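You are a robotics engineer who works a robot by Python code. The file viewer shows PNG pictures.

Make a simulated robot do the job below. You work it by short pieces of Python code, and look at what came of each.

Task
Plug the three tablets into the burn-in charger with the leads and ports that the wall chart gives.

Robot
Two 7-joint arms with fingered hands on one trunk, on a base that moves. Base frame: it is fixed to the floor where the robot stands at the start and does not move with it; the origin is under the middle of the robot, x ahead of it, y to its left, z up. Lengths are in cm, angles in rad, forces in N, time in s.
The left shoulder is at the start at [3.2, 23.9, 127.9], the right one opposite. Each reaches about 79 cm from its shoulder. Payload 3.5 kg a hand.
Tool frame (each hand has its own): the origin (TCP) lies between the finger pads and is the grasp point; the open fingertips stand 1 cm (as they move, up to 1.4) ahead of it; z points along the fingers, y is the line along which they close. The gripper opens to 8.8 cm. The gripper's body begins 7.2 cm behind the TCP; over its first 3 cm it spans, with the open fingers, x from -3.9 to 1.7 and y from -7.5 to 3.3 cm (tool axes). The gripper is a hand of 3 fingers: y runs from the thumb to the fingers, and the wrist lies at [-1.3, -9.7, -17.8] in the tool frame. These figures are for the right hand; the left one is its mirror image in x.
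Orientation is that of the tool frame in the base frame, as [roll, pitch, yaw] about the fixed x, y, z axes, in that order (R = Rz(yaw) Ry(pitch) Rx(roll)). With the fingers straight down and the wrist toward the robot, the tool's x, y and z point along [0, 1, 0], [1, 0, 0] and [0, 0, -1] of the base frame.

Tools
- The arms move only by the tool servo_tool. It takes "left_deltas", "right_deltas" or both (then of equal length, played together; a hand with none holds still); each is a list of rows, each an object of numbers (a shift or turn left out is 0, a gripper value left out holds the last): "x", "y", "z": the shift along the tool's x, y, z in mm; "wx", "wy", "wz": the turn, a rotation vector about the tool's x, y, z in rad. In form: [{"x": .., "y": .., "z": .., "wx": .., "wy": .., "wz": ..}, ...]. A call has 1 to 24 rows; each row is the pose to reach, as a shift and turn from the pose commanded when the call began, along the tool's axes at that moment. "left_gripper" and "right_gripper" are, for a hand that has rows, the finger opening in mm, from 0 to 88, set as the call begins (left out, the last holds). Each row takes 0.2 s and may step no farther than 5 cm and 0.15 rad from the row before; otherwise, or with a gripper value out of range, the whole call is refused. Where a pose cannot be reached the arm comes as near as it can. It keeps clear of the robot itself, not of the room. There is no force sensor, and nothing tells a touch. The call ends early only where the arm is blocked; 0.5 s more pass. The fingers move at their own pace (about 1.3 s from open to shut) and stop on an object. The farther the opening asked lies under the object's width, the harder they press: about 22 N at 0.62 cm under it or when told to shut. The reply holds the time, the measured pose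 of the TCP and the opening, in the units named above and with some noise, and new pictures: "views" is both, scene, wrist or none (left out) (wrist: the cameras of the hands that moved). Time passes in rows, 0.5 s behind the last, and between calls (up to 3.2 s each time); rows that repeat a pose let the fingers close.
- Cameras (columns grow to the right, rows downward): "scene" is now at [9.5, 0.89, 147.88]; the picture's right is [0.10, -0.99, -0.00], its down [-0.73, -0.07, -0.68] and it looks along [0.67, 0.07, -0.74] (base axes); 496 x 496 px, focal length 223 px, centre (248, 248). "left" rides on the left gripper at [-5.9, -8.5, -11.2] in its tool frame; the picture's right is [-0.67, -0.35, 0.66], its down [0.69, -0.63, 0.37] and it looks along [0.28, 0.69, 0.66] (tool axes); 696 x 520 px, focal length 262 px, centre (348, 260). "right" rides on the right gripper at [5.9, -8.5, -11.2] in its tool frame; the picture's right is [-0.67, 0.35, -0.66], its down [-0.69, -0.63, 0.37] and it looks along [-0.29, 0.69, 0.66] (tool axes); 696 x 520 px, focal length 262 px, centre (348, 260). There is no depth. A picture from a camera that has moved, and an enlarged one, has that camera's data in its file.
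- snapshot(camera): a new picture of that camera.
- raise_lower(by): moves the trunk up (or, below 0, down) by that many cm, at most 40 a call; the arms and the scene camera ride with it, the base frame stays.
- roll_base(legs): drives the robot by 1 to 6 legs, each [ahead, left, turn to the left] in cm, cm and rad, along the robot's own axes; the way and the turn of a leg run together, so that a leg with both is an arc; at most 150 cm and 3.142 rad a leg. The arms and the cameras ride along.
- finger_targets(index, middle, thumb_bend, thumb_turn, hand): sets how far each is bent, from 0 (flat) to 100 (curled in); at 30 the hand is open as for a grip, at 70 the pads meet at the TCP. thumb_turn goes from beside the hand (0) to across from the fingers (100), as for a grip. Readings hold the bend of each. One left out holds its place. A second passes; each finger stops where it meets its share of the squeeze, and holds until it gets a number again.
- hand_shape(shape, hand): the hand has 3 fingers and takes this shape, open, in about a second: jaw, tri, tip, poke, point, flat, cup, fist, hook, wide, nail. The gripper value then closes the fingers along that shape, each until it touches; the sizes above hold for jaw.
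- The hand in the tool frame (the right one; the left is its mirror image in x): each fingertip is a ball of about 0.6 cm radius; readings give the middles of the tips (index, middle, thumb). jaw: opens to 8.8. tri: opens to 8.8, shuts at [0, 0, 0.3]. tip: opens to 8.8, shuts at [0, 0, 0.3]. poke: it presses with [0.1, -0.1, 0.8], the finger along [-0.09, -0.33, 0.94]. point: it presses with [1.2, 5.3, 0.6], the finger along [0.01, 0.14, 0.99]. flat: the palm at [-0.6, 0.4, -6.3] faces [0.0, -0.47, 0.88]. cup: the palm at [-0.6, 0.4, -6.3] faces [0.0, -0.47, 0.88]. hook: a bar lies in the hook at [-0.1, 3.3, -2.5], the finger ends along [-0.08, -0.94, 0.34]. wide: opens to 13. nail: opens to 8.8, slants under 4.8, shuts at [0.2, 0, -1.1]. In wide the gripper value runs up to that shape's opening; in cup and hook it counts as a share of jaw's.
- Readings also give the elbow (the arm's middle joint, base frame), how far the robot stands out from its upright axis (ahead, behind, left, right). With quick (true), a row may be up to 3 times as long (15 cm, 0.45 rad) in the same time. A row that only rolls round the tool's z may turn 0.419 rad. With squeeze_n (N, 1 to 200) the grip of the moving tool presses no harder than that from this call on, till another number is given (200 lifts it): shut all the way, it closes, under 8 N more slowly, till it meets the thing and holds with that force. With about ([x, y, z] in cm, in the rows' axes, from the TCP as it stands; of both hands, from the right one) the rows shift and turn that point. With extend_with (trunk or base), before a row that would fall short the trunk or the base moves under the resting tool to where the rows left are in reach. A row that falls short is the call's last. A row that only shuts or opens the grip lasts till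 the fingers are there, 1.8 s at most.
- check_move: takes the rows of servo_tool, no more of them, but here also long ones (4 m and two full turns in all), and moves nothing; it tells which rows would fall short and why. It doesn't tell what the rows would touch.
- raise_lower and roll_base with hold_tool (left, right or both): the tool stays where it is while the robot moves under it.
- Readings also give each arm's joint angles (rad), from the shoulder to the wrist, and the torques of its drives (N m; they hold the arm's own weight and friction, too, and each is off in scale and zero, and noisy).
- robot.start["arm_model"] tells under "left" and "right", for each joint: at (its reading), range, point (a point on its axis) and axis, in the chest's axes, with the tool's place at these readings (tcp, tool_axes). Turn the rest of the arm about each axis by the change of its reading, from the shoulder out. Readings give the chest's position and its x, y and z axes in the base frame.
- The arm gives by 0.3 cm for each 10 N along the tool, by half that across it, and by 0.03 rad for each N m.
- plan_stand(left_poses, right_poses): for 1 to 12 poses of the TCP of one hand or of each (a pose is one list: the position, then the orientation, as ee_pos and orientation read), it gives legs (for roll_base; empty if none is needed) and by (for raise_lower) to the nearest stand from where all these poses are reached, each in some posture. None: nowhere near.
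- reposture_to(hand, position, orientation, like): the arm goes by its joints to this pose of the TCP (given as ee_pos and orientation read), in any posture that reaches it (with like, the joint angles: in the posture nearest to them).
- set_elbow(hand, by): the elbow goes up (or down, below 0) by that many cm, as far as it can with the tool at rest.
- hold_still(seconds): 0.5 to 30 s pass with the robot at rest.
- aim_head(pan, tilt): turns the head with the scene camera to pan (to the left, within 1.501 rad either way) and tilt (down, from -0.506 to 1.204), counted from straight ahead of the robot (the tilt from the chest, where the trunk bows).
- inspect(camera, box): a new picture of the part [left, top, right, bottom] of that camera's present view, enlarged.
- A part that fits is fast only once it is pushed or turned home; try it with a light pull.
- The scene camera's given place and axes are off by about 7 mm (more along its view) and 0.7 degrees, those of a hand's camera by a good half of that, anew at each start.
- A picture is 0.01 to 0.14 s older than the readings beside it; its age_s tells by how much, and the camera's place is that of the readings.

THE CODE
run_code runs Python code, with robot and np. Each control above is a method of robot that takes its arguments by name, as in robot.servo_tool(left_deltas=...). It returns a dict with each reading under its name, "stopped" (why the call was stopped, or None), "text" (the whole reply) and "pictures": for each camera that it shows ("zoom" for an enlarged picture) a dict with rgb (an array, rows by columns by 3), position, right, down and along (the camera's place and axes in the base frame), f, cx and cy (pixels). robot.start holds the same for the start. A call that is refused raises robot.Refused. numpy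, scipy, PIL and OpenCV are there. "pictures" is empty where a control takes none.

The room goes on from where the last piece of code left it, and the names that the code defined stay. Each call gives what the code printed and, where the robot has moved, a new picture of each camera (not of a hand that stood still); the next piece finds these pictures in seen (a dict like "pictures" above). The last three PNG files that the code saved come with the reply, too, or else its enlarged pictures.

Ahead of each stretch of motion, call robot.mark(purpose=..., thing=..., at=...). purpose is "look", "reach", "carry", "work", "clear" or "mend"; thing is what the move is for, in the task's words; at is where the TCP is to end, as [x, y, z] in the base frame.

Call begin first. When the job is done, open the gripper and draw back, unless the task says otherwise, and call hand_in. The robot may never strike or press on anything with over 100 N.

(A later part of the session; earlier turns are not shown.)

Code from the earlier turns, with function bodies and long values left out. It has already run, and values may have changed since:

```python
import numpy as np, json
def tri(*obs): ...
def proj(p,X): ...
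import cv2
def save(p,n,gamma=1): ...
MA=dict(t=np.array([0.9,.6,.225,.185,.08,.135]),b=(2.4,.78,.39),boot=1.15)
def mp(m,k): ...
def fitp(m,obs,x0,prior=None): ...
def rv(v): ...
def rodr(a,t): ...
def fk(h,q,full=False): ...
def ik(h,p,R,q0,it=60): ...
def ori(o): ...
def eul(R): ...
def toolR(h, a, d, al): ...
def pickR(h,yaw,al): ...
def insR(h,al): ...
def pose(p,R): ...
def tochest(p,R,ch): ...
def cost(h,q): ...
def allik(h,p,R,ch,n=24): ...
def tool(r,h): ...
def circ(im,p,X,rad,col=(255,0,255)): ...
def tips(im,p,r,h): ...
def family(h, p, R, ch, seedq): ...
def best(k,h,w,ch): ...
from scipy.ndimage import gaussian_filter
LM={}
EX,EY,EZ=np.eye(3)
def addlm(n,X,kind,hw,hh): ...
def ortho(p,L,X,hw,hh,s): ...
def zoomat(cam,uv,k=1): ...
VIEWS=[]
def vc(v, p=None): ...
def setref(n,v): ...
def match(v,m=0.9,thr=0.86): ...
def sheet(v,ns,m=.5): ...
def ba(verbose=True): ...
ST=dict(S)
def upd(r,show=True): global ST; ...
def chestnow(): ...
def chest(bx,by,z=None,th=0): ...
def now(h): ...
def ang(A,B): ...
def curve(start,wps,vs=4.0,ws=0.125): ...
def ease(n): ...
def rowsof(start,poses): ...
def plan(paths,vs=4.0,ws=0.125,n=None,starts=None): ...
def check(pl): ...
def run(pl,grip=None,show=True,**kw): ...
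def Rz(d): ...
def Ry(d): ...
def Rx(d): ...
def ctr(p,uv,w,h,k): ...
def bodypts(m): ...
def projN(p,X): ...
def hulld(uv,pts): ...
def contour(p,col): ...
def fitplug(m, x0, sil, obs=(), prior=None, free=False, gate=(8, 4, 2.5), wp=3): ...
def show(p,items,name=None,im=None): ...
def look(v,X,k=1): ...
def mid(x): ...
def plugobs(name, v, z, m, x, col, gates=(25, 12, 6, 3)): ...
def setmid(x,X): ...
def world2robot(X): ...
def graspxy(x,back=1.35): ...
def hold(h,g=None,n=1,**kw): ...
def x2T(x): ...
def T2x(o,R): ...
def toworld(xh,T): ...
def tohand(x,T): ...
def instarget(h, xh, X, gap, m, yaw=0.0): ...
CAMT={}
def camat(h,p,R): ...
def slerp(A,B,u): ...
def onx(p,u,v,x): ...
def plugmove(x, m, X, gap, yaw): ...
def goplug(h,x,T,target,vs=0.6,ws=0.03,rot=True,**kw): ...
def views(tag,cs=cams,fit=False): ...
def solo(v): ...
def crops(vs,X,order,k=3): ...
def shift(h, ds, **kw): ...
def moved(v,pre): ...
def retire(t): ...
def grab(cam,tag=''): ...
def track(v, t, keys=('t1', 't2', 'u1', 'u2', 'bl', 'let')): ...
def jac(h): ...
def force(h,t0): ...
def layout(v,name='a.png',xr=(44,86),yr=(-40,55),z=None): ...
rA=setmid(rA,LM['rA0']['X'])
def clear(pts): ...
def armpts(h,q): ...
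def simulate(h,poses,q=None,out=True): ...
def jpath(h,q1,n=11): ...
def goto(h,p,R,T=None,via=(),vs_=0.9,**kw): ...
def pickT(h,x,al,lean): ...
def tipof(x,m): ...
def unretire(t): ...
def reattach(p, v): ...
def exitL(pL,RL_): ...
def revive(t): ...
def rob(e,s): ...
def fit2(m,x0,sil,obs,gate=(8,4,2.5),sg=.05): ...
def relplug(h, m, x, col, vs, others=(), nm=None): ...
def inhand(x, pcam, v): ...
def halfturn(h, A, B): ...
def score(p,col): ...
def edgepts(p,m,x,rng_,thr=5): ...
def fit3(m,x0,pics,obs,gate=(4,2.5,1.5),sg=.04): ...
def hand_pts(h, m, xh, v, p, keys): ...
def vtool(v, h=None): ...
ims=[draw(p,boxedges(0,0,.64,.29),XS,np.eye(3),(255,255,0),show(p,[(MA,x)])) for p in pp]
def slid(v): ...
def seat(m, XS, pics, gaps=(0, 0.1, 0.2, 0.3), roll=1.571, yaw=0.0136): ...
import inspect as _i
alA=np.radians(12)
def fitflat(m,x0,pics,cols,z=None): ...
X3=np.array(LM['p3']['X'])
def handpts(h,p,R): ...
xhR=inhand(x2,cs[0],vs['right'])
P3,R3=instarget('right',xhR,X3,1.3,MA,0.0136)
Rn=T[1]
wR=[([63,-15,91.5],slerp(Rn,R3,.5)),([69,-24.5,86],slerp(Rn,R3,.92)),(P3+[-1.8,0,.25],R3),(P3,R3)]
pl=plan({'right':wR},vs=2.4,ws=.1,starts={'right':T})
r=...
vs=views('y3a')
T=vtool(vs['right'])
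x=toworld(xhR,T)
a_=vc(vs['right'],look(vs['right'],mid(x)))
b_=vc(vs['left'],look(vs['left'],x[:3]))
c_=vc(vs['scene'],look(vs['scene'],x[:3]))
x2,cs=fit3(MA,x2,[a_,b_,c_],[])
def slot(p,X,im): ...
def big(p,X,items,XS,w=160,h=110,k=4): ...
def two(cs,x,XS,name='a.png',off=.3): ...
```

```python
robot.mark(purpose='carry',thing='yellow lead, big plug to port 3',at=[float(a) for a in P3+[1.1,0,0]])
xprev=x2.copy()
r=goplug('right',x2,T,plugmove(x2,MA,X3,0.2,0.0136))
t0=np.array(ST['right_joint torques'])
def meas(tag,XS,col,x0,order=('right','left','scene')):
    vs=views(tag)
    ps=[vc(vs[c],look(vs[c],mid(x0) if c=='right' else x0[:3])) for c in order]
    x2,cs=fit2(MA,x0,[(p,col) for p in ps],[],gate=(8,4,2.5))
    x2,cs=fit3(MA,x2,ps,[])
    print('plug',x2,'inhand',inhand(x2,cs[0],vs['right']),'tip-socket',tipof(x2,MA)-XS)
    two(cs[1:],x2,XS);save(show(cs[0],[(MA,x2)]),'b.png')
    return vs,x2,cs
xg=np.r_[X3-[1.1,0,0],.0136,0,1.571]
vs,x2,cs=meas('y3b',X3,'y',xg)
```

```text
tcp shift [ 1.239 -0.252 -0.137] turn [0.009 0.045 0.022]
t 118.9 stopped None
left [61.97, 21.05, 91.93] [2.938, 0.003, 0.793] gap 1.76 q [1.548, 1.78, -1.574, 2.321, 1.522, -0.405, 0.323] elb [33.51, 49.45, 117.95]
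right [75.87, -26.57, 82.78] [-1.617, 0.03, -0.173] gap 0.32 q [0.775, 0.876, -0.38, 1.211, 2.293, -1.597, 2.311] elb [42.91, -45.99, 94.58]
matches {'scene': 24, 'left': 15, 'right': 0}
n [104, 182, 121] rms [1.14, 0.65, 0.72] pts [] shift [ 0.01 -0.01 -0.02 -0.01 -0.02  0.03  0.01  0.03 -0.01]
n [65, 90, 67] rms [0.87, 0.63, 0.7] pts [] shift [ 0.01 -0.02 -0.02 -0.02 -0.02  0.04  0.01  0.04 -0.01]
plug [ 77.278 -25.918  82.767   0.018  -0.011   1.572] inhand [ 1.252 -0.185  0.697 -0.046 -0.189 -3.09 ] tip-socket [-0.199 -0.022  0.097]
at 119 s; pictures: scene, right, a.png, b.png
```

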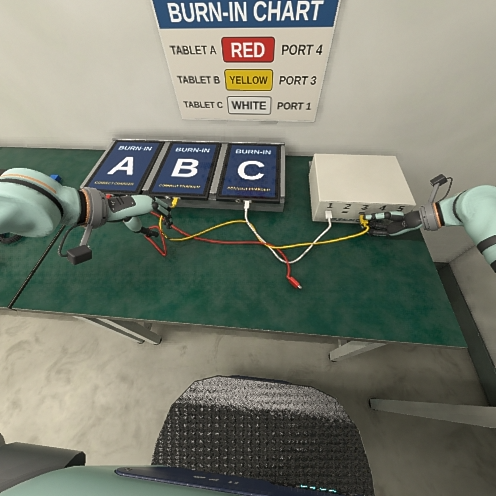

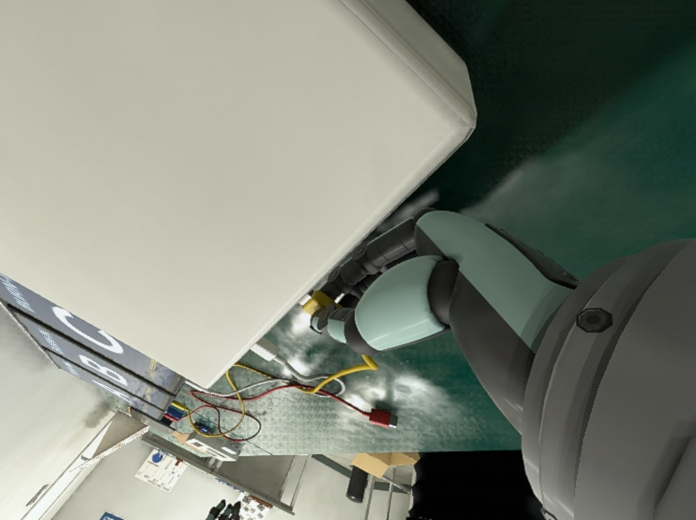

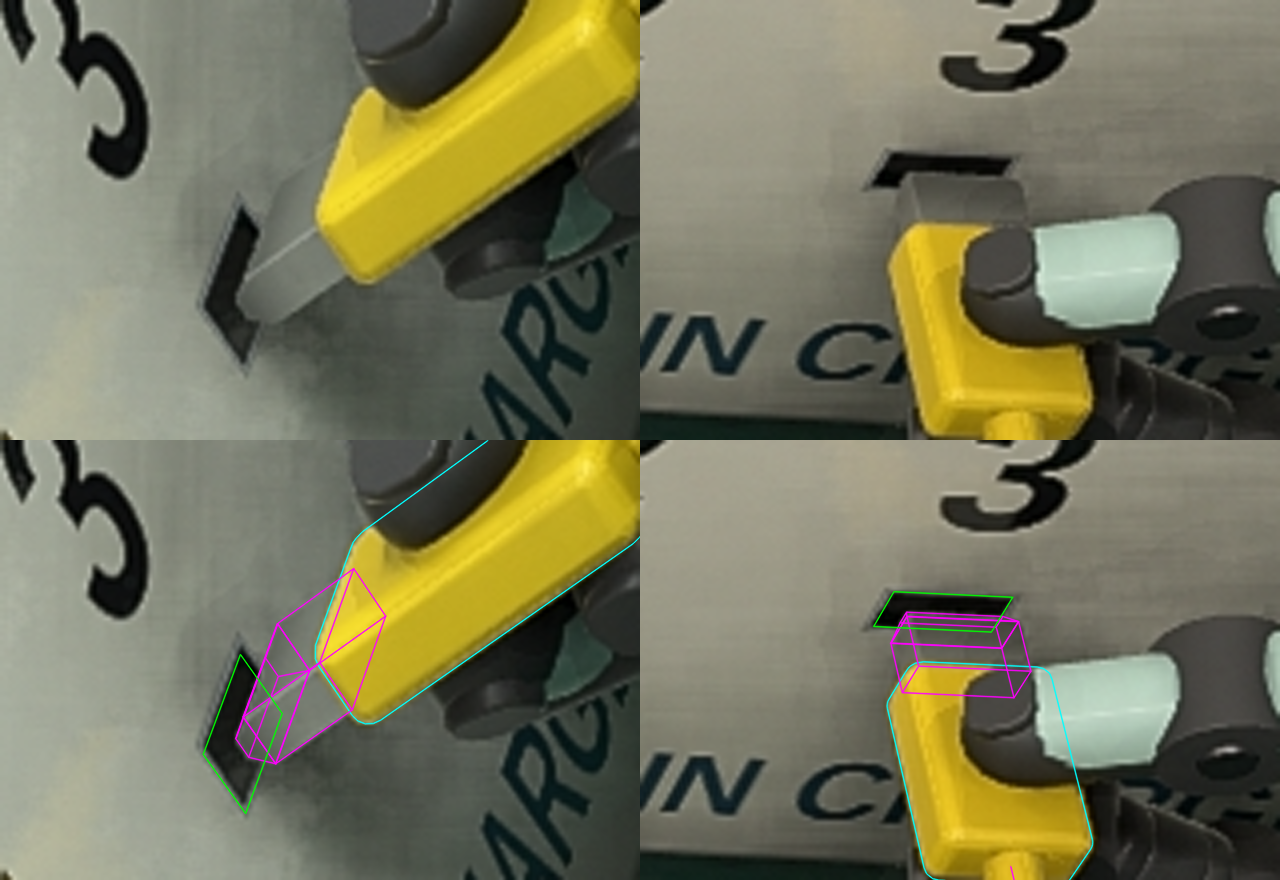

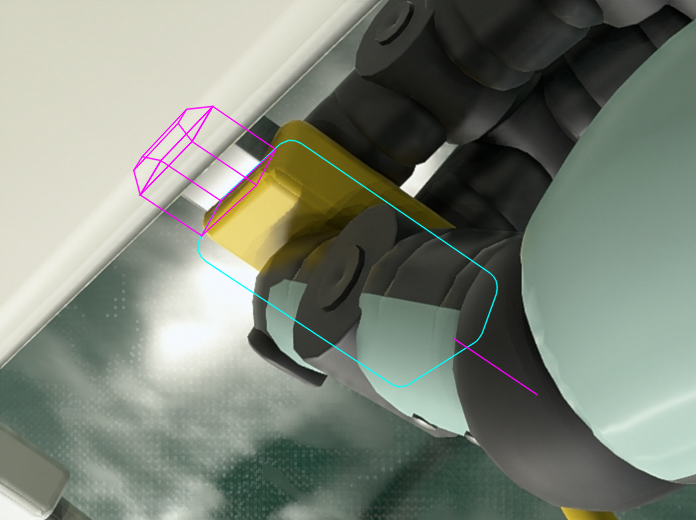

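```python
b_,c_=[vc(vs[c],look(vs[c],x2[:3])) for c in ('left','scene')]
x3,cs=fit3(MA,x2,[b_,c_],[],sg=.01)
print(x3,tipof(x3,MA)-X3)
for c in ('left','scene'):
    v=vs[c]
    for n in ('p2','p4','d3','d2'):
        if n in v['obs']:
            pc=vc(v);u=proj(pc,LM[n]['X']);o=v['obs'][n]*pc['f']+[pc['cx'],pc['cy']];print(c,n,((o-u)*6).round(2))
two(cs,x3,X3)
```

```text
n [89, 68] rms [0.59, 0.56] pts [] shift [-0. -0. -0.  0.  0.  0.]
[ 77.365 -26.044  82.665   0.      0.003   1.573] [-0.112 -0.164 -0.016]
left p2 [-0.35  0.02]
left d3 [-0.29 -0.12]
left d2 [-0.28  0.09]
scene p2 [ 0.01 -0.1 ]
scene d3 [0.04 0.  ]
scene d2 [ 0.11 -0.02]
at 119 s; pictures: a.png
```

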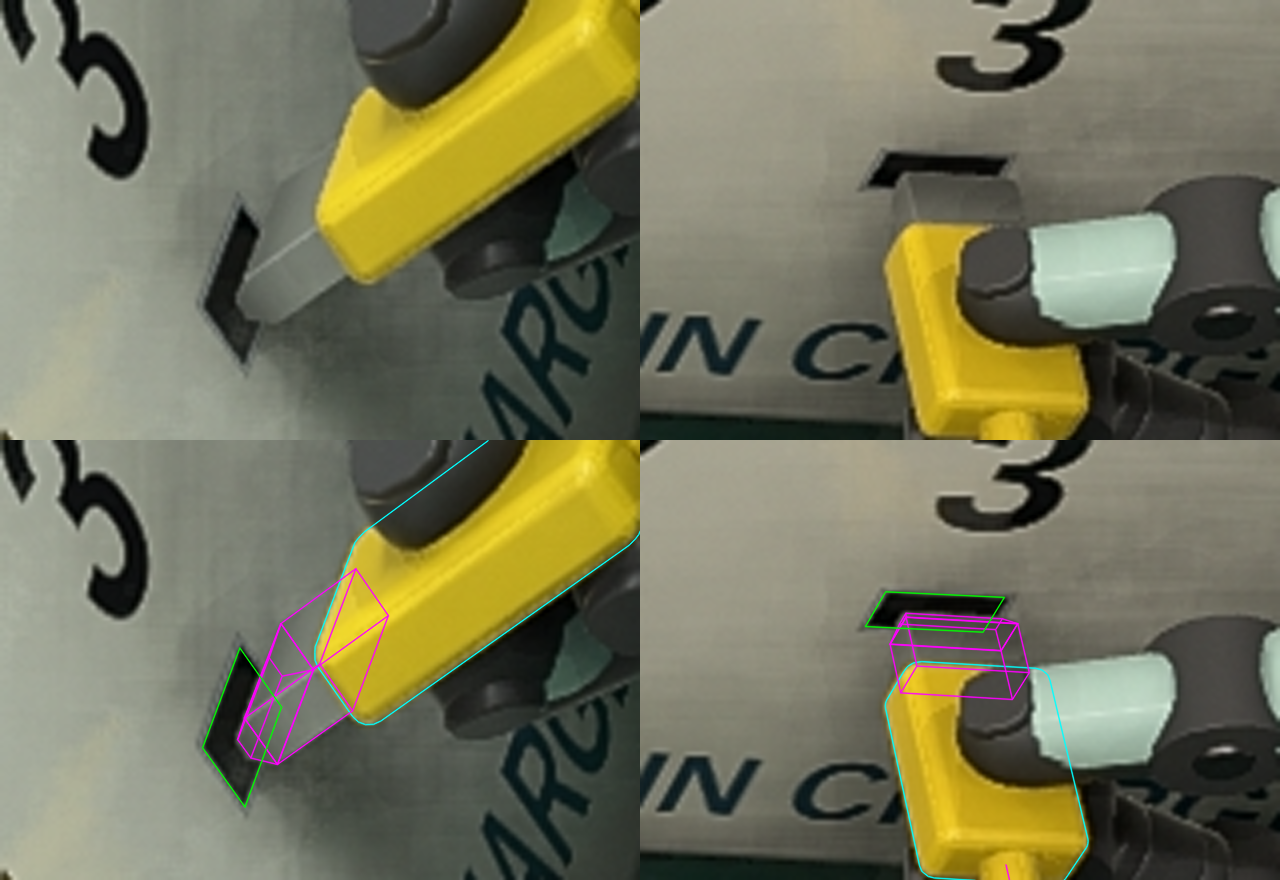

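```python
from scipy.ndimage import map_coordinates
def slotfit(p,X,yaw=.0136,show_=False):
    # rectify the charger face round X and find the dark slot's edges
    e1=np.array([np.sin(yaw),-np.cos(yaw),0]);e2=-EZ;s=100
    us=np.arange(-110,111)/s;ws=np.arange(-70,71)/s
    P=X+us[None,:,None]*e1+ws[:,None,None]*e2;uv=projN(p,P.reshape(-1,3)).reshape(len(ws),len(us),2)
    g=map_coordinates(p['rgb'].astype(float).mean(2),[uv[...,1]-.5,uv[...,0]-.5],order=3)
    def edges(pr,ax):
        d=np.gradient(gaussian_filter(pr,2));m=len(pr)//2;return ax[d[:m].argmin()],ax[m+d[m:].argmax()]
    l,r=edges(g[55:86].mean(0),us);t,b=edges(g[:,70:151].mean(1),ws)
    return np.array([-(l+r)/2,-(t+b)/2,r-l,b-t]).round(3),g
for v in VIEWS[-6:]:
    if v['cam']=='right': continue
    for n in ('p2','p3','p4'):
        if n in v['z']: print(v.get('tag'),v['cam'],n,'dy,dz,w,h',slotfit(vc(v,v['z'][n]),LM[n]['X'])[0])
print({n:LM[n]['X'].round(3) for n in ('p1','p2','p3','p4','p5') if n in LM})
```

```text
y3a scene p2 dy,dz,w,h [-0.045 -0.005  1.31   0.57 ]
y3a scene p3 dy,dz,w,h [-0.04 -0.    1.3   0.56]
y3a scene p4 dy,dz,w,h [-0.035 -0.005  1.31   0.57 ]
y3a left p2 dy,dz,w,h [-0.035 -0.     1.31   0.56 ]
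y3a left p3 dy,dz,w,h [-0.03 -0.    1.3   0.56]
y3a left p4 dy,dz,w,h [-0.04   0.005  1.32   0.57 ]
y3b scene p2 dy,dz,w,h [-0.045 -0.005  1.31   0.57 ]
y3b scene p3 dy,dz,w,h [-0.04  0.13  1.32  0.28]
y3b scene p4 dy,dz,w,h [-0.205 -0.045  1.65   0.73 ]
y3b left p2 dy,dz,w,h [-0.025  0.005  1.31   0.57 ]
y3b left p3 dy,dz,w,h [-0.025  0.145  1.31   0.29 ]
y3b left p4 dy,dz,w,h [0.225 0.145 0.77  0.29 ]
{'p1': array([ 78.259, -17.087,  82.686]), 'p2': array([ 78.312, -21.48 ,  82.685]), 'p3': array([ 78.377, -25.88 ,  82.679]), 'p4': array([ 78.444, -30.284,  82.67 ])}
at 119 s; pictures: none, as the robot has not moved
```

```python
X3=np.array(LM['p3']['X'])+[0,-.035,0];X4=np.array(LM['p4']['X'])+[0,-.035,0]
robot.mark(purpose='work',thing='yellow lead, press big plug into port 3',at=[float(a) for a in P3+[2.2,0,0]])
r=shift('right',[(0,.12,.04),(.1,.12,.04),(.3,.12,.05),(.55,.125,.06),(.8,.13,.07)])
print('force',force('right',t0))
def meas2(tag,XS,col,x0):
    vs=views(tag,('scene','left'))
    ps=[vc(vs[c],look(vs[c],x0[:3])) for c in ('left','scene')]
    x2,cs=fit2(MA,x0,[(p,col) for p in ps],[],gate=(8,4,2.5),sg=.01)
    x2,cs=fit3(MA,x2,ps,[],sg=.01)
    print('plug',x2,'tip-socket',tipof(x2,MA)-XS,'front-socket',x2[:3]-XS)
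    two(cs,x2,XS)
    return vs,x2,ps
vs,x2,ps=meas2('y3c',X3,'y',np.r_[X3-[.55,0,0],.0136,0,1.571])
```

```text
t 120.3 stopped None
left [61.9, 21.03, 91.96] [2.938, 0.001, 0.794] gap 1.76 q [1.548, 1.778, -1.574, 2.318, 1.524, -0.405, 0.321] elb [33.65, 49.18, 118.14]
right [76.63, -26.22, 82.59] [-1.62, 0.041, -0.17] gap 0.31 q [0.81, 0.859, -0.398, 1.157, 2.3, -1.616, 2.309] elb [43.85, -45.46, 94.35]
force [10.5  2.7  0.2]
matches {'scene': 24, 'left': 14}
n [179, 120] rms [0.51, 0.62] pts [] shift [-0. -0. -0.  0.  0.  0.]
n [93, 66] rms [0.51, 0.5] pts [] shift [-0.  0. -0.  0. -0.  0.]
plug [ 77.872 -25.886  82.645   0.009  -0.038   1.561] tip-socket [0.394 0.038 0.   ] front-socket [-0.505  0.029 -0.034]
at 120 s; pictures: scene, right, a.png
```

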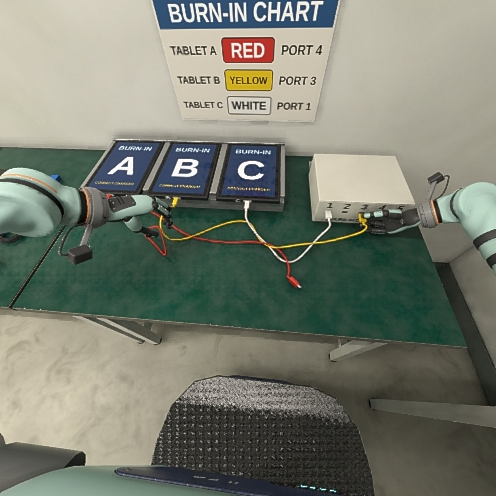

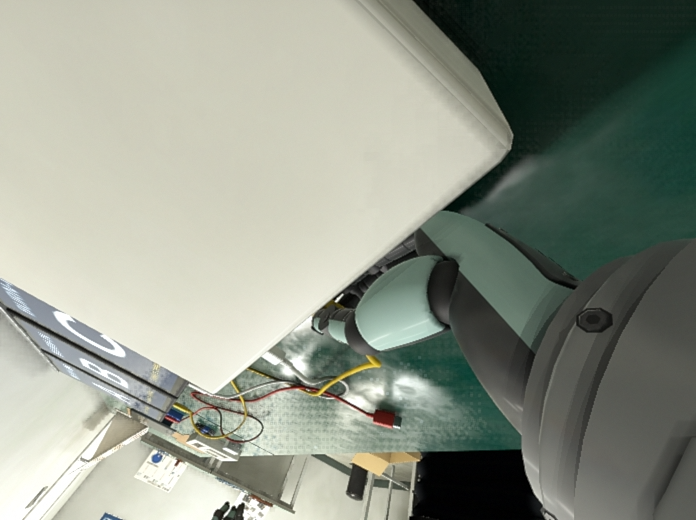

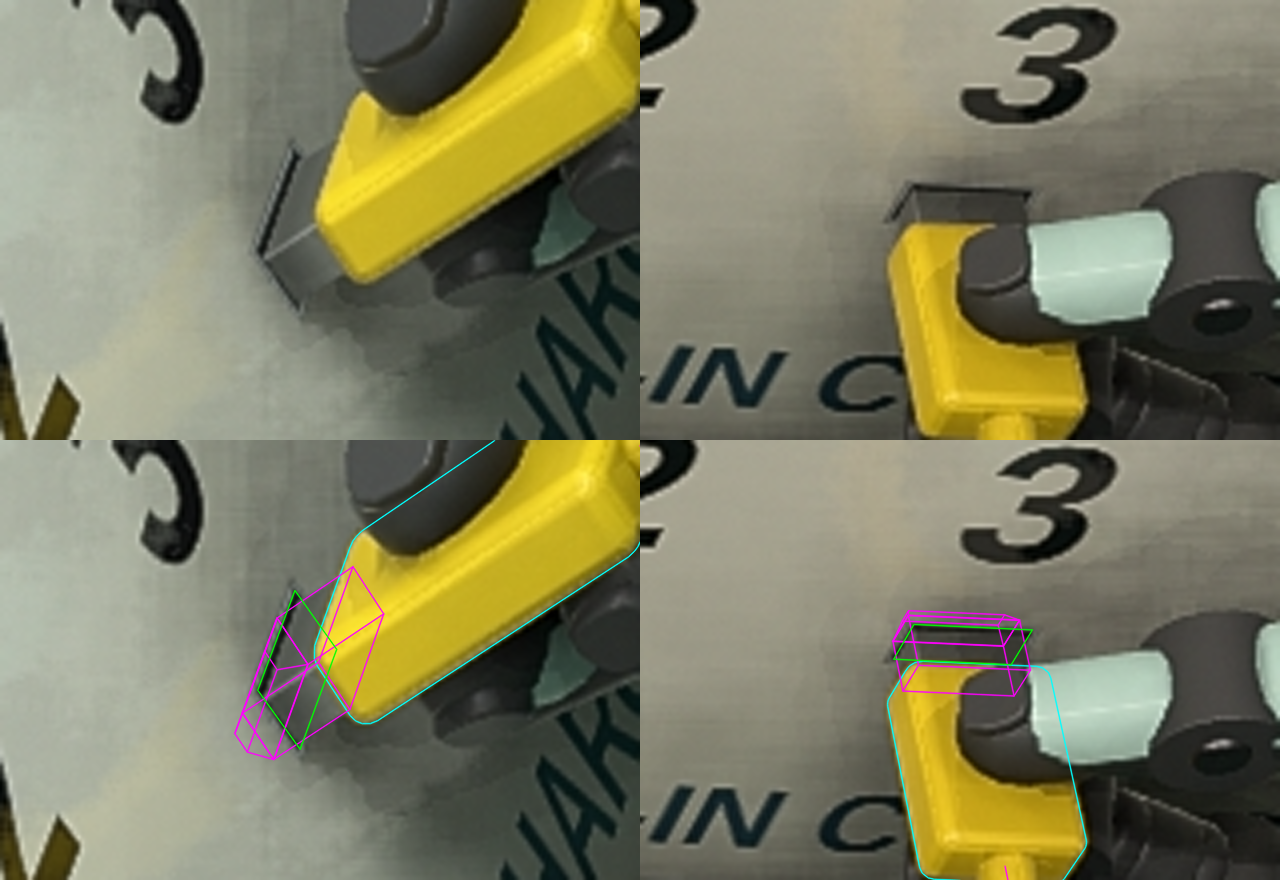

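```python
r=shift('right',[(.25,0,.05),(.5,0,.09),(.75,.005,.12),(.95,.01,.14)])
print('force',force('right',t0))
vs,x2,ps=meas2('y3d',X3,'y',np.r_[X3-[.05,0,0],.0136,0,1.571])
xs=seat(MA,X3,ps)
```

```text
t 121.3 stopped None
left [61.94, 21.08, 92.09] [2.936, 0.001, 0.794] gap 1.76 q [1.548, 1.777, -1.574, 2.316, 1.525, -0.405, 0.321] elb [33.65, 49.18, 118.14]
right [77.23, -26.47, 82.72] [-1.622, 0.043, -0.166] gap 0.31 q [0.846, 0.843, -0.407, 1.1, 2.306, -1.639, 2.297] elb [45.32, -44.86, 95.29]
force [22.7  2.8  1.3]
matches {'scene': 22, 'left': 13}
n [175, 118] rms [0.51, 0.64] pts [] shift [-0. -0. -0.  0.  0.  0.]
n [87, 63] rms [0.43, 0.58] pts [] shift [-0.  0. -0.  0. -0.  0.]
plug [ 78.394 -25.906  82.666   0.014  -0.015   1.559] tip-socket [0.917 0.021 0.001] front-socket [ 0.017  0.009 -0.012]
gap -0.016 [-0.002 -0.016  0.004 -0.009 -0.012] 150 0.079 [np.float64(-0.02), np.float64(-0.01), np.float64(-0.02), np.float64(0.31)]
at 121 s; pictures: scene, right, a.png
```

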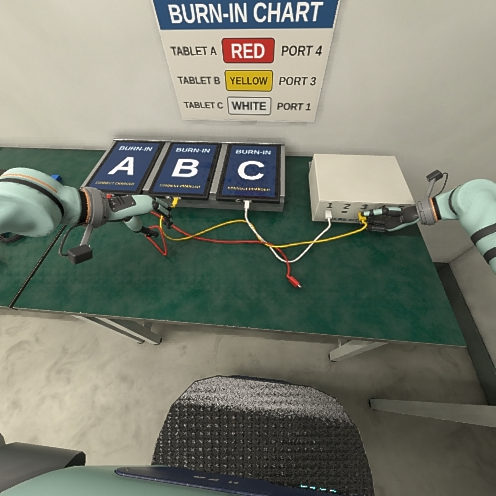

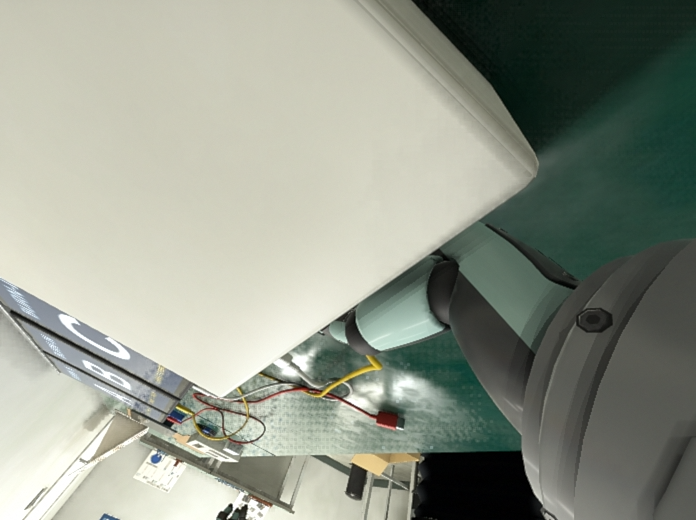

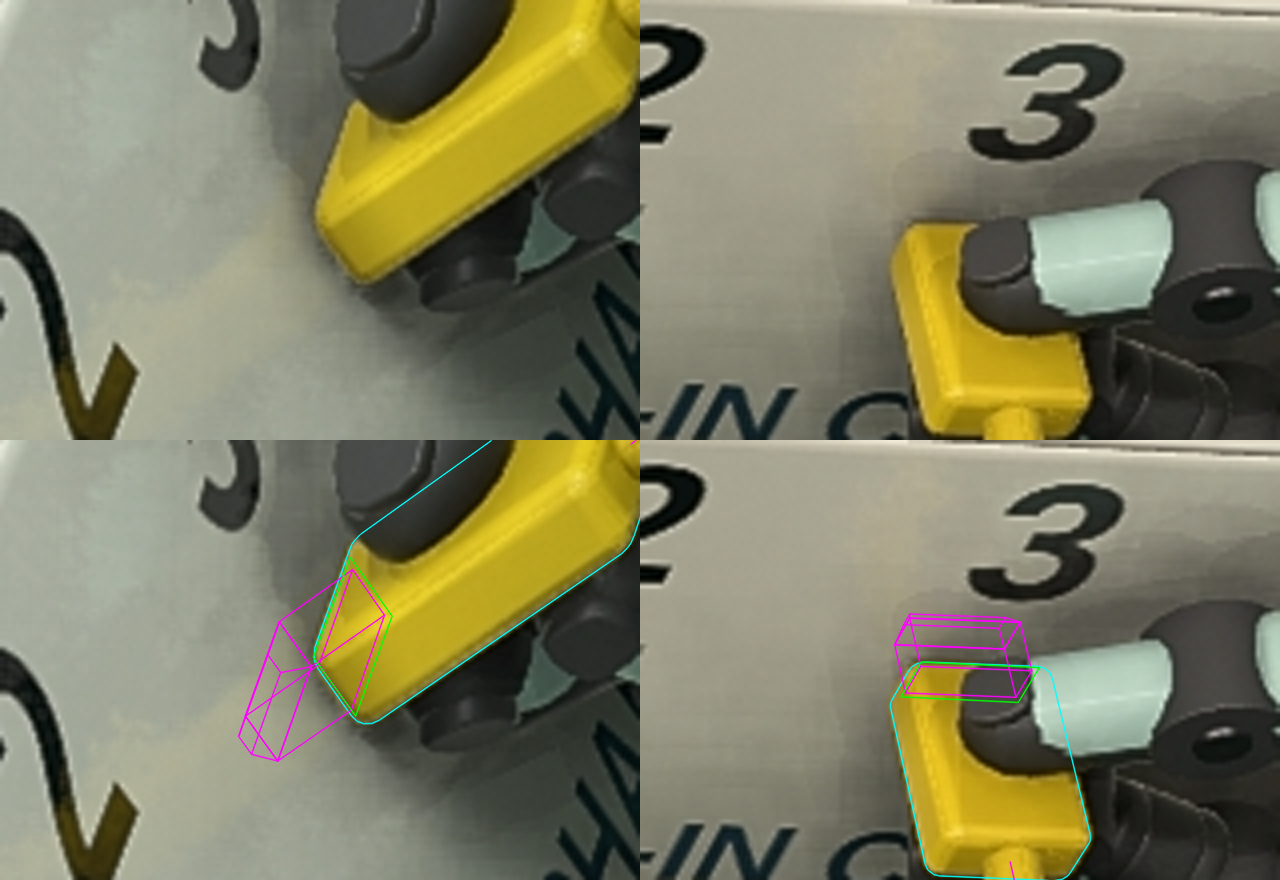

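```python
robot.mark(purpose='work',thing='yellow lead, light pull on plug in port 3',at=[float(a) for a in P3+[2.1,0,0]])
r=shift('right',[(-.3,0,-.04),(-.6,-.01,-.09),(-.87,-.02,-.14)])
print('force',force('right',t0))
vs,x2,ps=meas2('y3e',X3,'y',np.r_[X3-[.02,0,0],.0136,0,1.571])
xs=seat(MA,X3,ps)
layout(vs['scene'],'b.png',xr=(44,86),yr=(-42,45))
```

```text
t 122.1 stopped None
left [62.06, 20.96, 91.93] [2.938, 0.003, 0.793] gap 1.76 q [1.548, 1.782, -1.574, 2.321, 1.52, -0.403, 0.323] elb [33.5, 49.44, 117.86]
right [77.16, -26.33, 82.79] [-1.619, 0.036, -0.168] gap 0.22 q [0.819, 0.86, -0.398, 1.152, 2.299, -1.614, 2.304] elb [44.36, -45.29, 94.77]
force [-7.3  0.6  1.3]
matches {'scene': 22, 'left': 14}
n [175, 118] rms [0.58, 0.66] pts [] shift [-0. -0. -0.  0.  0.  0.]
n [84, 66] rms [0.58, 0.67] pts [] shift [ 0.  0.  0. -0. -0. -0.]
plug [ 78.394 -25.881  82.685   0.001   0.016   1.572] tip-socket [ 0.917  0.035 -0.009] front-socket [0.017 0.034 0.006]
gap -0.020 [-0.027  0.021  0.008 -0.003  0.   ] 146 0.103 [np.float64(-0.02), np.float64(-0.02), np.float64(-0.02), np.float64(0.3)]
at 122 s; pictures: scene, right, a.png, b.png
```

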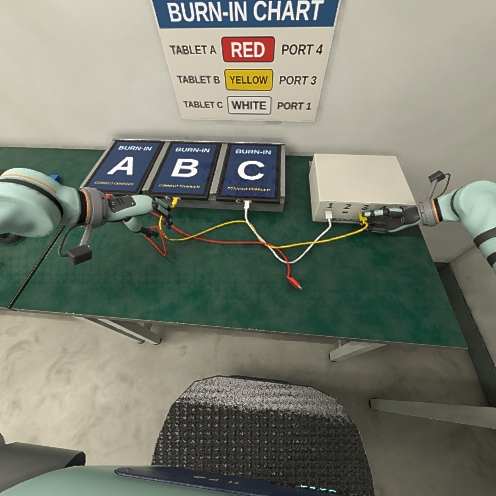

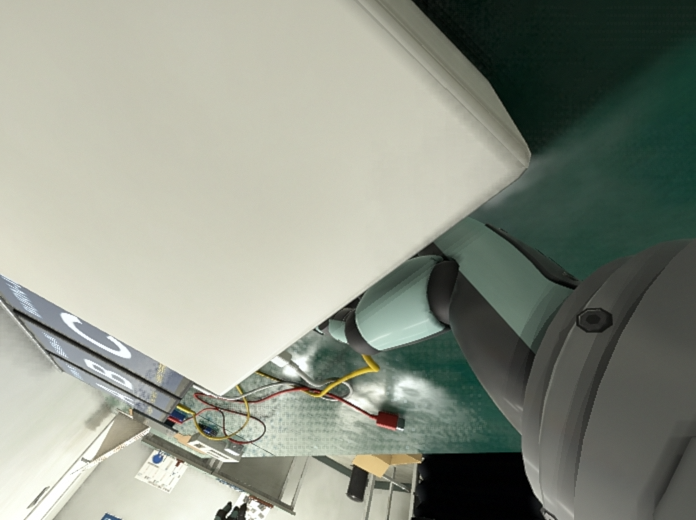

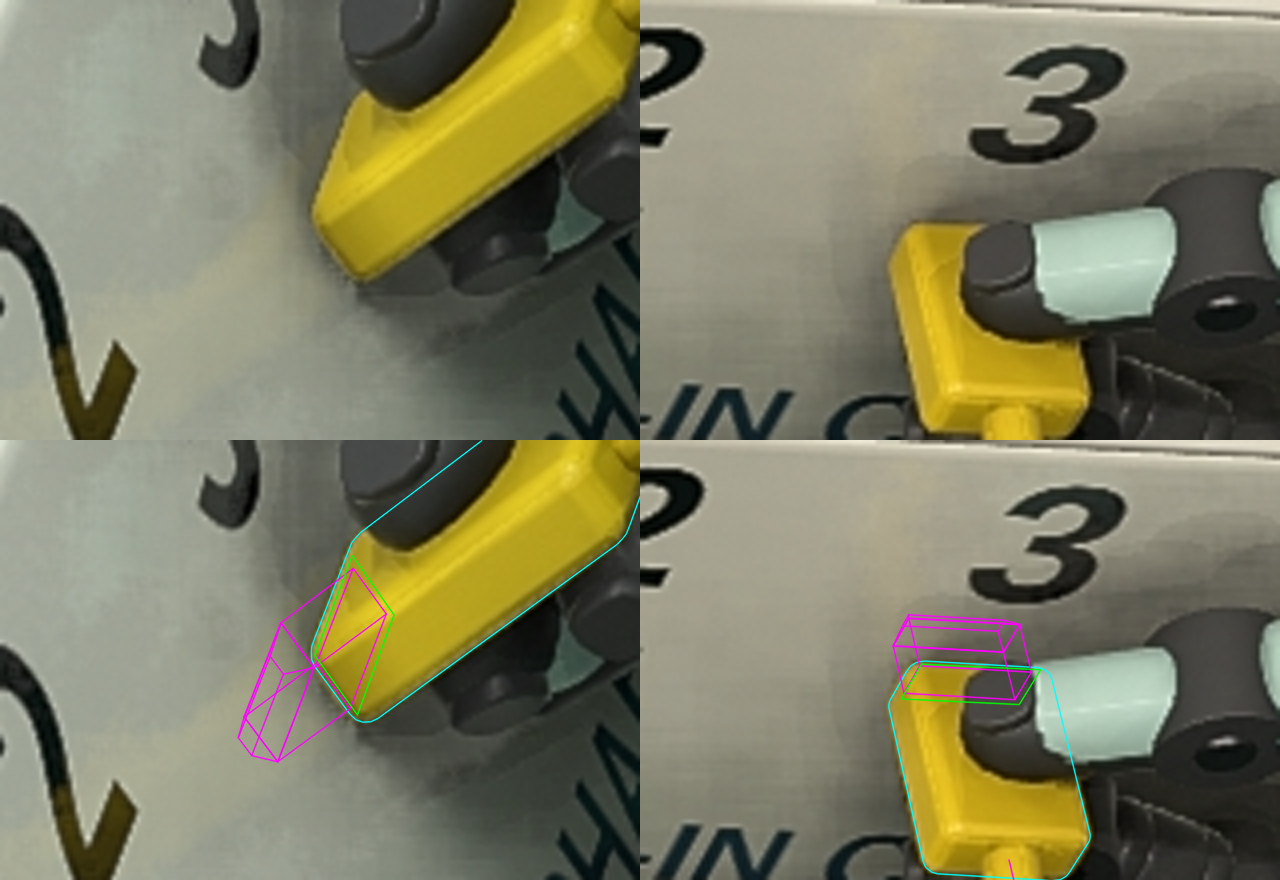

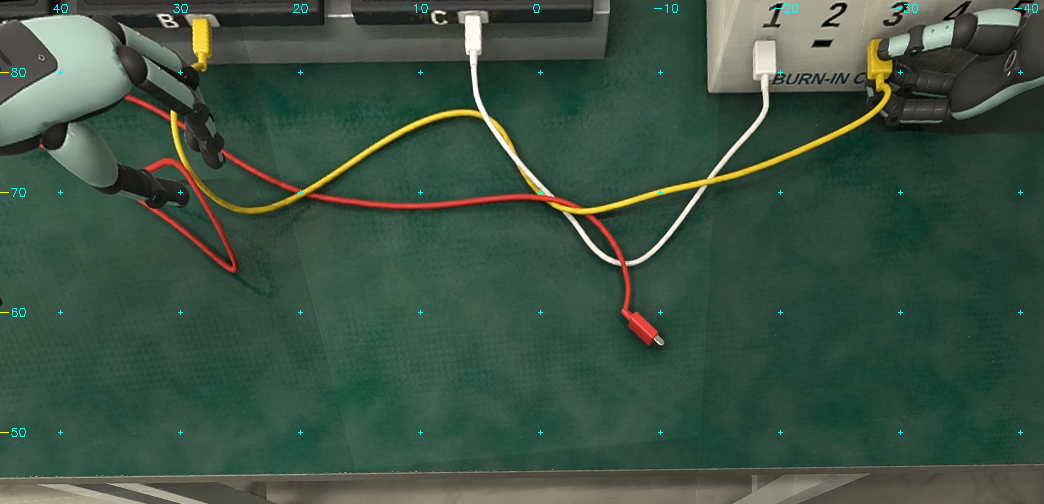

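```python
x0=rA.copy();x0[3]=-2.35;x0[:3]=[57.2,-9.0,78.83]
ps=[vc(vs[c],look(vs[c],[58,-8,78.8])) for c in ('left','scene')]
save(np.hstack([np.pad(p['rgb'],((0,520-p['rgb'].shape[0]),(0,0),(0,0))) for p in ps]),'a.png',1.2)
ps2=[vc(vs[c],look(vs[c],[67,-1,80])) for c in ('left','scene')]
save(np.hstack([np.pad(p['rgb'],((0,520-p['rgb'].shape[0]),(0,0),(0,0))) for p in ps2]),'b.png',1.2)
```

```text
at 122 s; pictures: a.png, b.png
```

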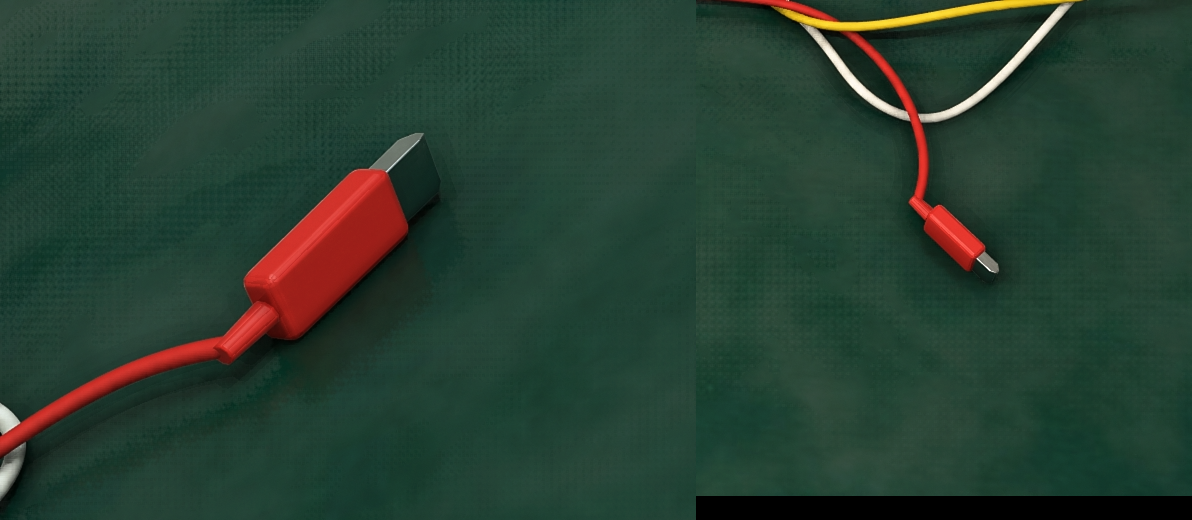

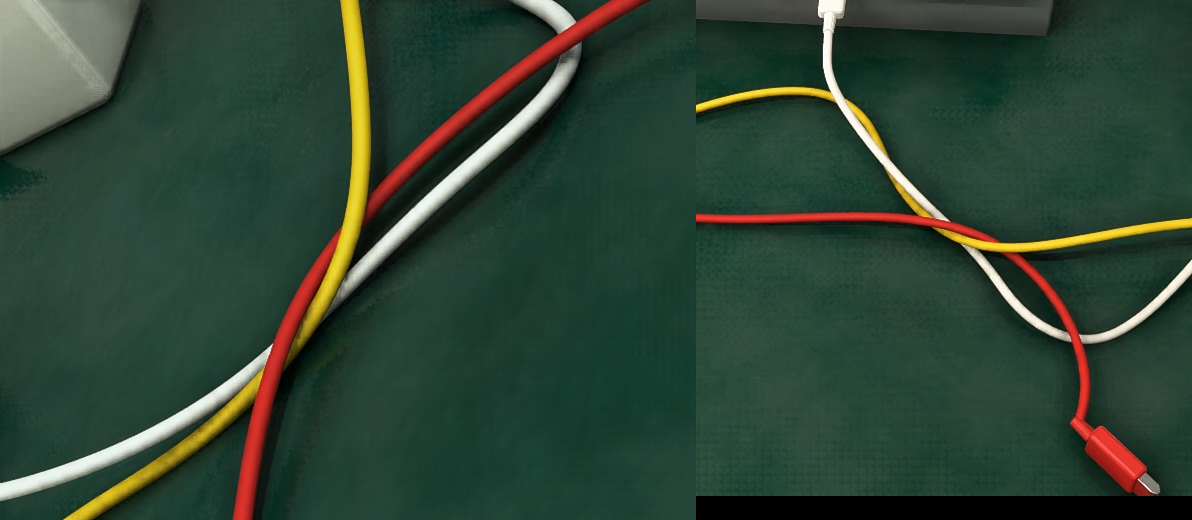

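```python
obs=[(ps[0],'boot',224/1.2,352/1.2),(ps[1],'boot',(917-835)/1.2 if False else (916/1.2-696/1.2*1.0),201/1.2)]
print(ps[0]['rgb'].shape,ps[1]['rgb'].shape)
# the saved picture is 1192 px wide, so it is at scale 1
tipL,tipS=(433,163),(995-696,272);bootL,bootS=(224,352),(916-696,201)
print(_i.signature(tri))
def tri2(pa,ua,pb,ub):
    A=np.zeros((3,3));b=np.zeros(3)
    for p,u in ((pa,ua),(pb,ub)):
        d=np.array(p['along'])+(u[0]-p['cx'])/p['f']*np.array(p['right'])+(u[1]-p['cy'])/p['f']*np.array(p['down']);d/=np.linalg.norm(d)
        M=np.eye(3)-np.outer(d,d);A+=M;b+=M@p['position']
    return np.linalg.solve(A,b)
tp,bt=tri2(ps[0],tipL,ps[1],tipS),tri2(ps[0],bootL,ps[1],bootS);d=tp-bt;print(tp,bt,np.linalg.norm(d));d/=np.linalg.norm(d)
x0=np.r_[tp-.9*d,np.arctan2(d[1],d[0]),-np.arcsin(d[2]),0]
x,cs=fit2(MA,x0,[(p,'r') for p in ps],[],gate=(14,8,4,2.5),sg=.01)
x,cs=fit3(MA,x,ps,[],sg=.01);print(x,mid(x));rA=x.copy()
save(np.hstack([np.pad(show(p,[(MA,x)]),((0,520-p['rgb'].shape[0]),(0,0),(0,0))) for p in cs]),'a.png',1)
ar=np.array([np.cos(rA[3]),np.sin(rA[3]),0]);Rr_=pickR('right',rA[3],alA);pr_=mid(rA)-.12*ar;pr_[2]=79.35
ch=chestnow()
for sd in ([1.06,0.72,-1.06,1.4,2.7,-2.4,-0.84],[1,.5,-1,1.5,-2.5,-2,-1],[1,.5,-1,1.5,1,-2,2]):
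  print(sd)
  for c,q,pts in family('right',pr_,Rr_,ch,sd): print('  ',round(c,2),q.round(2),pts[3].round(0),round(clear(pts),1))
```

```text
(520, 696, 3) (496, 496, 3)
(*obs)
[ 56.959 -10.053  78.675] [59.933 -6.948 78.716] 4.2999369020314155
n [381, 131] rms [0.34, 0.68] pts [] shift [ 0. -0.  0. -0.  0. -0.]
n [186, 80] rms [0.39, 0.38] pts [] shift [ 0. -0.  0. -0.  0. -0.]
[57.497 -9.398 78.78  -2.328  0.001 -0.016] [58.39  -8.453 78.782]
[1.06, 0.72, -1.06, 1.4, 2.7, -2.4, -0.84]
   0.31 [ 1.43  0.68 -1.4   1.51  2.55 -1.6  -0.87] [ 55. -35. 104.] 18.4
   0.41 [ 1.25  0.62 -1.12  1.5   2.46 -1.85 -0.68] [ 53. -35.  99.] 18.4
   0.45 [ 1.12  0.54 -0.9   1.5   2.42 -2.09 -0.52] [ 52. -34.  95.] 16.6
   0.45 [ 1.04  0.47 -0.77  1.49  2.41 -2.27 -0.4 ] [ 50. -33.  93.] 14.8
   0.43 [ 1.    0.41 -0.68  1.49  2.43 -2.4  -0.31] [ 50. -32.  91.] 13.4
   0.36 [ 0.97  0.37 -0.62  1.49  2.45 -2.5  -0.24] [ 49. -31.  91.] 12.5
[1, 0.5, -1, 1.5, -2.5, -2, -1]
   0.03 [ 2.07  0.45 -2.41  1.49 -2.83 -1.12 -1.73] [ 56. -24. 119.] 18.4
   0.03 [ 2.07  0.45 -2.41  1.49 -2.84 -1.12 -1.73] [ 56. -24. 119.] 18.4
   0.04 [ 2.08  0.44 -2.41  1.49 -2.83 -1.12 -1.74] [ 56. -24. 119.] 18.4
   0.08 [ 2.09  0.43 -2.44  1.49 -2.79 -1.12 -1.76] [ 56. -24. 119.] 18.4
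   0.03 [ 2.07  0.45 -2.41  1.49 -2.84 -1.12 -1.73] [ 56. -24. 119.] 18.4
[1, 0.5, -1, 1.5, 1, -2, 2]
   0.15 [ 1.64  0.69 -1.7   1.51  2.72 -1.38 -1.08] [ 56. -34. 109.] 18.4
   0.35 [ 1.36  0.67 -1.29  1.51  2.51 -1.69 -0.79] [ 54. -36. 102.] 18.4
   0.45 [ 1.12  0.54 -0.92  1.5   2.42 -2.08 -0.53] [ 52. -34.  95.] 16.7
at 122 s; pictures: a.png
```

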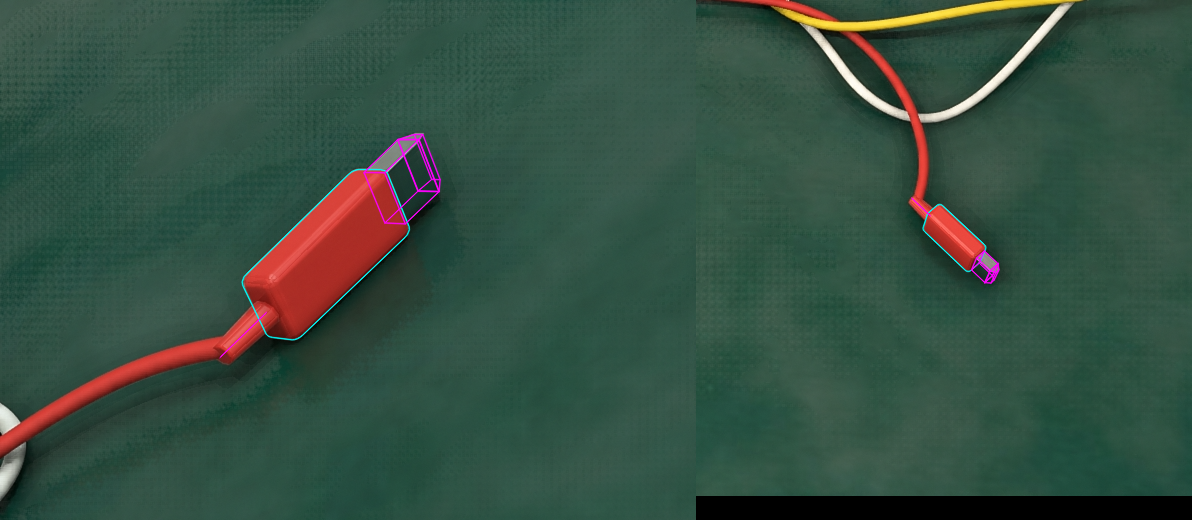

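```python
pr_[2]=79.4
q0=np.array(ST['right_joint angles']);qh,e=ik('right',*tochest(pr_+[0,0,2.6],Rr_,ch),np.array([1.12,0.56,-0.88,1.53,2.42,-2.1,-0.5]));print(qh,e)
Rj=[armpts('right',q0+(qh-q0)*u)[:2] for u in np.linspace(0,1,9)]
for p_,R_ in Rj: print(p_.round(1),'z',R_[:,2].round(2),'x',R_[:,0].round(2),'cam',(p_+R_@CAMT['right'][0]).round(1))
p0,Rs=now('right')
wR=[(p0+[-.6,-3,.1],Rs),(p0+[-5,-5,4],slerp(Rs,Rj[1][1],.8)),([66,-26,89],Rj[3][1]),([61,-17,88.5],Rj[5][1]),(pr_+[0,-.8,5.2],Rj[7][1]),(pr_+[0,0,2.6],Rr_)]
pl=plan({'right':wR},vs=3.4,ws=.125);print(len(pl[1]['right']))
res=simulate('right',pl[1]['right'])
for p_,R_ in pl[1]['right']: print(p_.round(1),'cam',(p_+R_@CAMT['right'][0]).round(1),'wrist',(p_+R_@[-1.3,-9.7,-17.8]).round(1))
```

```text
[ 1.159  0.565 -0.897  1.537  2.481 -2.109 -0.457] 6.483465525282857e-06
[ 76.9 -26.5  83.2] z [ 0.17  0.98 -0.05] x [ 0.98 -0.17 -0.03] cam [ 81.2 -38.2  92. ]
[ 74.  -21.8  83.7] z [-0.19  0.98 -0.08] x [0.95 0.2  0.24] cam [ 79.7 -31.3  94.3]
[ 70.7 -18.1  84. ] z [-0.51  0.84 -0.17] x [0.71 0.52 0.47] cam [ 76.6 -25.5  96.1]
[ 67.5 -15.4  84. ] z [-0.73  0.61 -0.31] x [0.32 0.7  0.64] cam [ 72.5 -21.3  97.2]
[ 64.6 -13.5  83.7] z [-0.82  0.33 -0.47] x [-0.14  0.68  0.72] cam [ 68.2 -18.8  97.6]
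[ 62.3 -12.2  83.2] z [-0.76  0.07 -0.64] x [-0.55  0.47  0.69] cam [ 64.7 -17.7  97.3]
[ 60.6 -11.1  82.7] z [-0.59 -0.12 -0.8 ] x [-0.8   0.1   0.59] cam [ 62.5 -17.5  96.5]
[59.4 -9.9 82.3] z [-0.36 -0.2  -0.91] x [-0.85 -0.33  0.41] cam [ 61.7 -17.5  95.4]
[58.5 -8.4 82. ] z [-0.14 -0.15 -0.98] x [-0.67 -0.71  0.21] cam [ 62.3 -16.7  94.3]
31
  [ 0.82  0.87 -0.39  1.09  2.33 -1.65  2.27] [ 44. -46.  95.] clear 15.3 err 0.000
  [ 0.77  0.97 -0.31  1.18  2.48 -1.86  2.06] [ 43. -48.  97.] clear 17.7 err 0.000
  [ 0.78  0.95 -0.27  1.21  2.56 -2.03  1.82] [ 43. -48.  96.] clear 17.9 err 0.000
  [ 0.82  0.9  -0.26  1.27  2.58 -2.16  1.6 ] [ 44. -47.  96.] clear 17.9 err 0.000
  [ 0.84  0.83 -0.26  1.35  2.59 -2.27  1.4 ] [ 45. -45.  95.] clear 17.0 err 0.000
  [ 0.86  0.73 -0.27  1.44  2.61 -2.37  1.22] [ 46. -42.  94.] clear 15.5 err 0.000
  [ 0.9   0.61 -0.29  1.53  2.61 -2.47  1.05] [ 47. -39.  92.] clear 14.3 err 0.000
  [ 0.93  0.48 -0.33  1.55  2.64 -2.59  0.86] [ 48. -35.  91.] clear 13.2 err 0.000
  [ 0.94  0.35 -0.38  1.55  2.66 -2.73  0.65] [ 49. -32.  90.] clear 12.1 err 0.000
  [ 0.95  0.3  -0.44  1.53  2.7  -2.84  0.37] [ 49. -30.  90.] clear 11.8 err 0.000
  [ 0.96  0.31 -0.5   1.53  2.69 -2.84  0.1 ] [ 49. -30.  90.] clear 11.9 err 0.000
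  [ 0.96  0.31 -0.5   1.53  2.69 -2.84  0.1 ] [ 49. -30.  90.] clear 11.9 err 0.000
[ 76.9 -28.1  82.8] cam [ 81.2 -39.9  91.7] wrist [ 73.1 -45.   93.4]
[ 75.9 -30.   83.3] cam [ 80.6 -41.4  92.3] wrist [ 72.6 -47.   93.8]
[ 74.2 -30.9  84.9] cam [ 79.3 -41.7  94.5] wrist [ 71.9 -48.2  95.4]
[ 72.5 -31.3  86.6] cam [ 78.  -41.5  96.6] wrist [ 71.3 -48.7  97. ]
[ 71.4 -31.3  87.2] cam [ 77.1 -40.9  97.6] wrist [ 71.2 -48.8  97.5]
[ 70.5 -30.9  87.6] cam [ 76.3 -40.   98.5] wrist [ 71.3 -48.5  97.8]
[ 69.6 -30.4  88. ] cam [ 75.6 -38.9  99.3] wrist [ 71.6 -47.8  98.2]
[ 68.8 -29.7  88.4] cam [ 74.8 -37.6 100. ] wrist [ 71.9 -46.9  98.7]
[ 68.1 -28.8  88.6] cam [ 74.  -36.2 100.7] wrist [ 72.2 -45.8  99.1]
[ 67.4 -27.9  88.8] cam [ 73.1 -34.8 101.3] wrist [ 72.5 -44.4  99.6]
[ 66.8 -27.   89. ] cam [ 72.1 -33.3 101.8] wrist [ 72.7 -43.  100. ]
[ 66.  -26.1  89. ] cam [ 71.  -32.  102.2] wrist [ 72.8 -41.4 100.4]
[ 65.3 -25.1  89. ] cam [ 70.  -30.8 102.4] wrist [ 72.9 -40.  100.6]
[ 64.5 -23.9  89. ] cam [ 68.9 -29.5 102.6] wrist [ 72.9 -38.2 100.7]
[ 63.7 -22.6  88.9] cam [ 67.8 -28.1 102.7] wrist [ 72.8 -36.3 100.9]
[ 63.  -21.3  88.8] cam [ 66.6 -26.6 102.7] wrist [ 72.7 -34.2 101.1]
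[ 62.3 -19.9  88.7] cam [ 65.5 -25.2 102.7] wrist [ 72.5 -32.  101.4]
[ 61.7 -18.5  88.6] cam [ 64.5 -23.9 102.7] wrist [ 72.3 -29.9 101.7]
[ 61.1 -17.3  88.5] cam [ 63.6 -22.7 102.6] wrist [ 72.  -27.8 102.1]
[ 60.6 -16.1  88.3] cam [ 62.9 -21.8 102.4] wrist [ 71.8 -25.8 102.2]
[ 60.1 -14.7  88. ] cam [ 62.3 -20.8 101.9] wrist [ 71.7 -23.8 102.1]
[ 59.7 -13.4  87.5] cam [ 61.8 -19.7 101.3] wrist [ 71.4 -21.7 101.9]
[ 59.2 -12.1  86.9] cam [ 61.3 -18.8 100.6] wrist [ 71.  -19.6 101.6]
[ 58.9 -11.   86.2] cam [ 61.  -17.9  99.7] wrist [ 70.7 -17.7 101.4]
[ 58.6 -10.   85.5] cam [ 60.8 -17.2  98.9] wrist [ 70.3 -16.  101.1]
[58.5 -9.3 84.9] cam [ 60.7 -16.8  98. ] wrist [ 69.9 -14.7 100.8]
[58.5 -9.  84.2] cam [ 61.  -16.8  97.2] wrist [ 69.7 -13.7 100.5]
[58.5 -8.7 83.5] cam [ 61.4 -16.7  96.3] wrist [ 69.5 -12.8 100.1]
[58.5 -8.5 82.8] cam [ 61.8 -16.7  95.3] wrist [ 69.3 -12.   99.6]
[58.5 -8.4 82.3] cam [ 62.1 -16.7  94.6] wrist [ 69.1 -11.6  99.3]
[58.5 -8.4 82. ] cam [ 62.3 -16.7  94.3] wrist [ 68.9 -11.4  99.1]
at 122 s; pictures: none, as the robot has not moved
```

```python
print([round(float(ang(Rs,R_)),2) for _,R_ in pl[1]['right']][-8:])
r=check(pl);print({k:v for k,v in r.items() if k not in('text','pictures')})
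```

```text
[2.96, 3.09, 3.06, 2.94, 2.81, 2.69, 2.6, 2.56]
31 rows: right hand would fall short: row 14, 15, 16 (row 14: joint 7 at its end (1 is at the shoulder); short by 0.8 cm and 2.88 rad; another posture of the arm reaches the last pose; with extend_with the robot looks for a place from which the rows are in reach)
right fingertips at the last pose, as now bent (base frame): [[57.4, -8.2, 81.7], [58.2, -7.2, 81.4], [58.7, -8.8, 81.7]]
{'stopped': None, 'right hand would fall short': 'row 14, 15, 16 (row 14: joint 7 at its end (1 is at the shoulder); short by 0.8 cm and 2.88 rad; another posture of the arm reaches the last pose; with extend_with the robot looks for a place from which the rows are in reach)', 'right fingertips at the last pose, as now bent (base frame)': [[57.4, -8.2, 81.7], [58.2, -7.2, 81.4], [58.7, -8.8, 81.7]]}
at 122 s; pictures: scene
```

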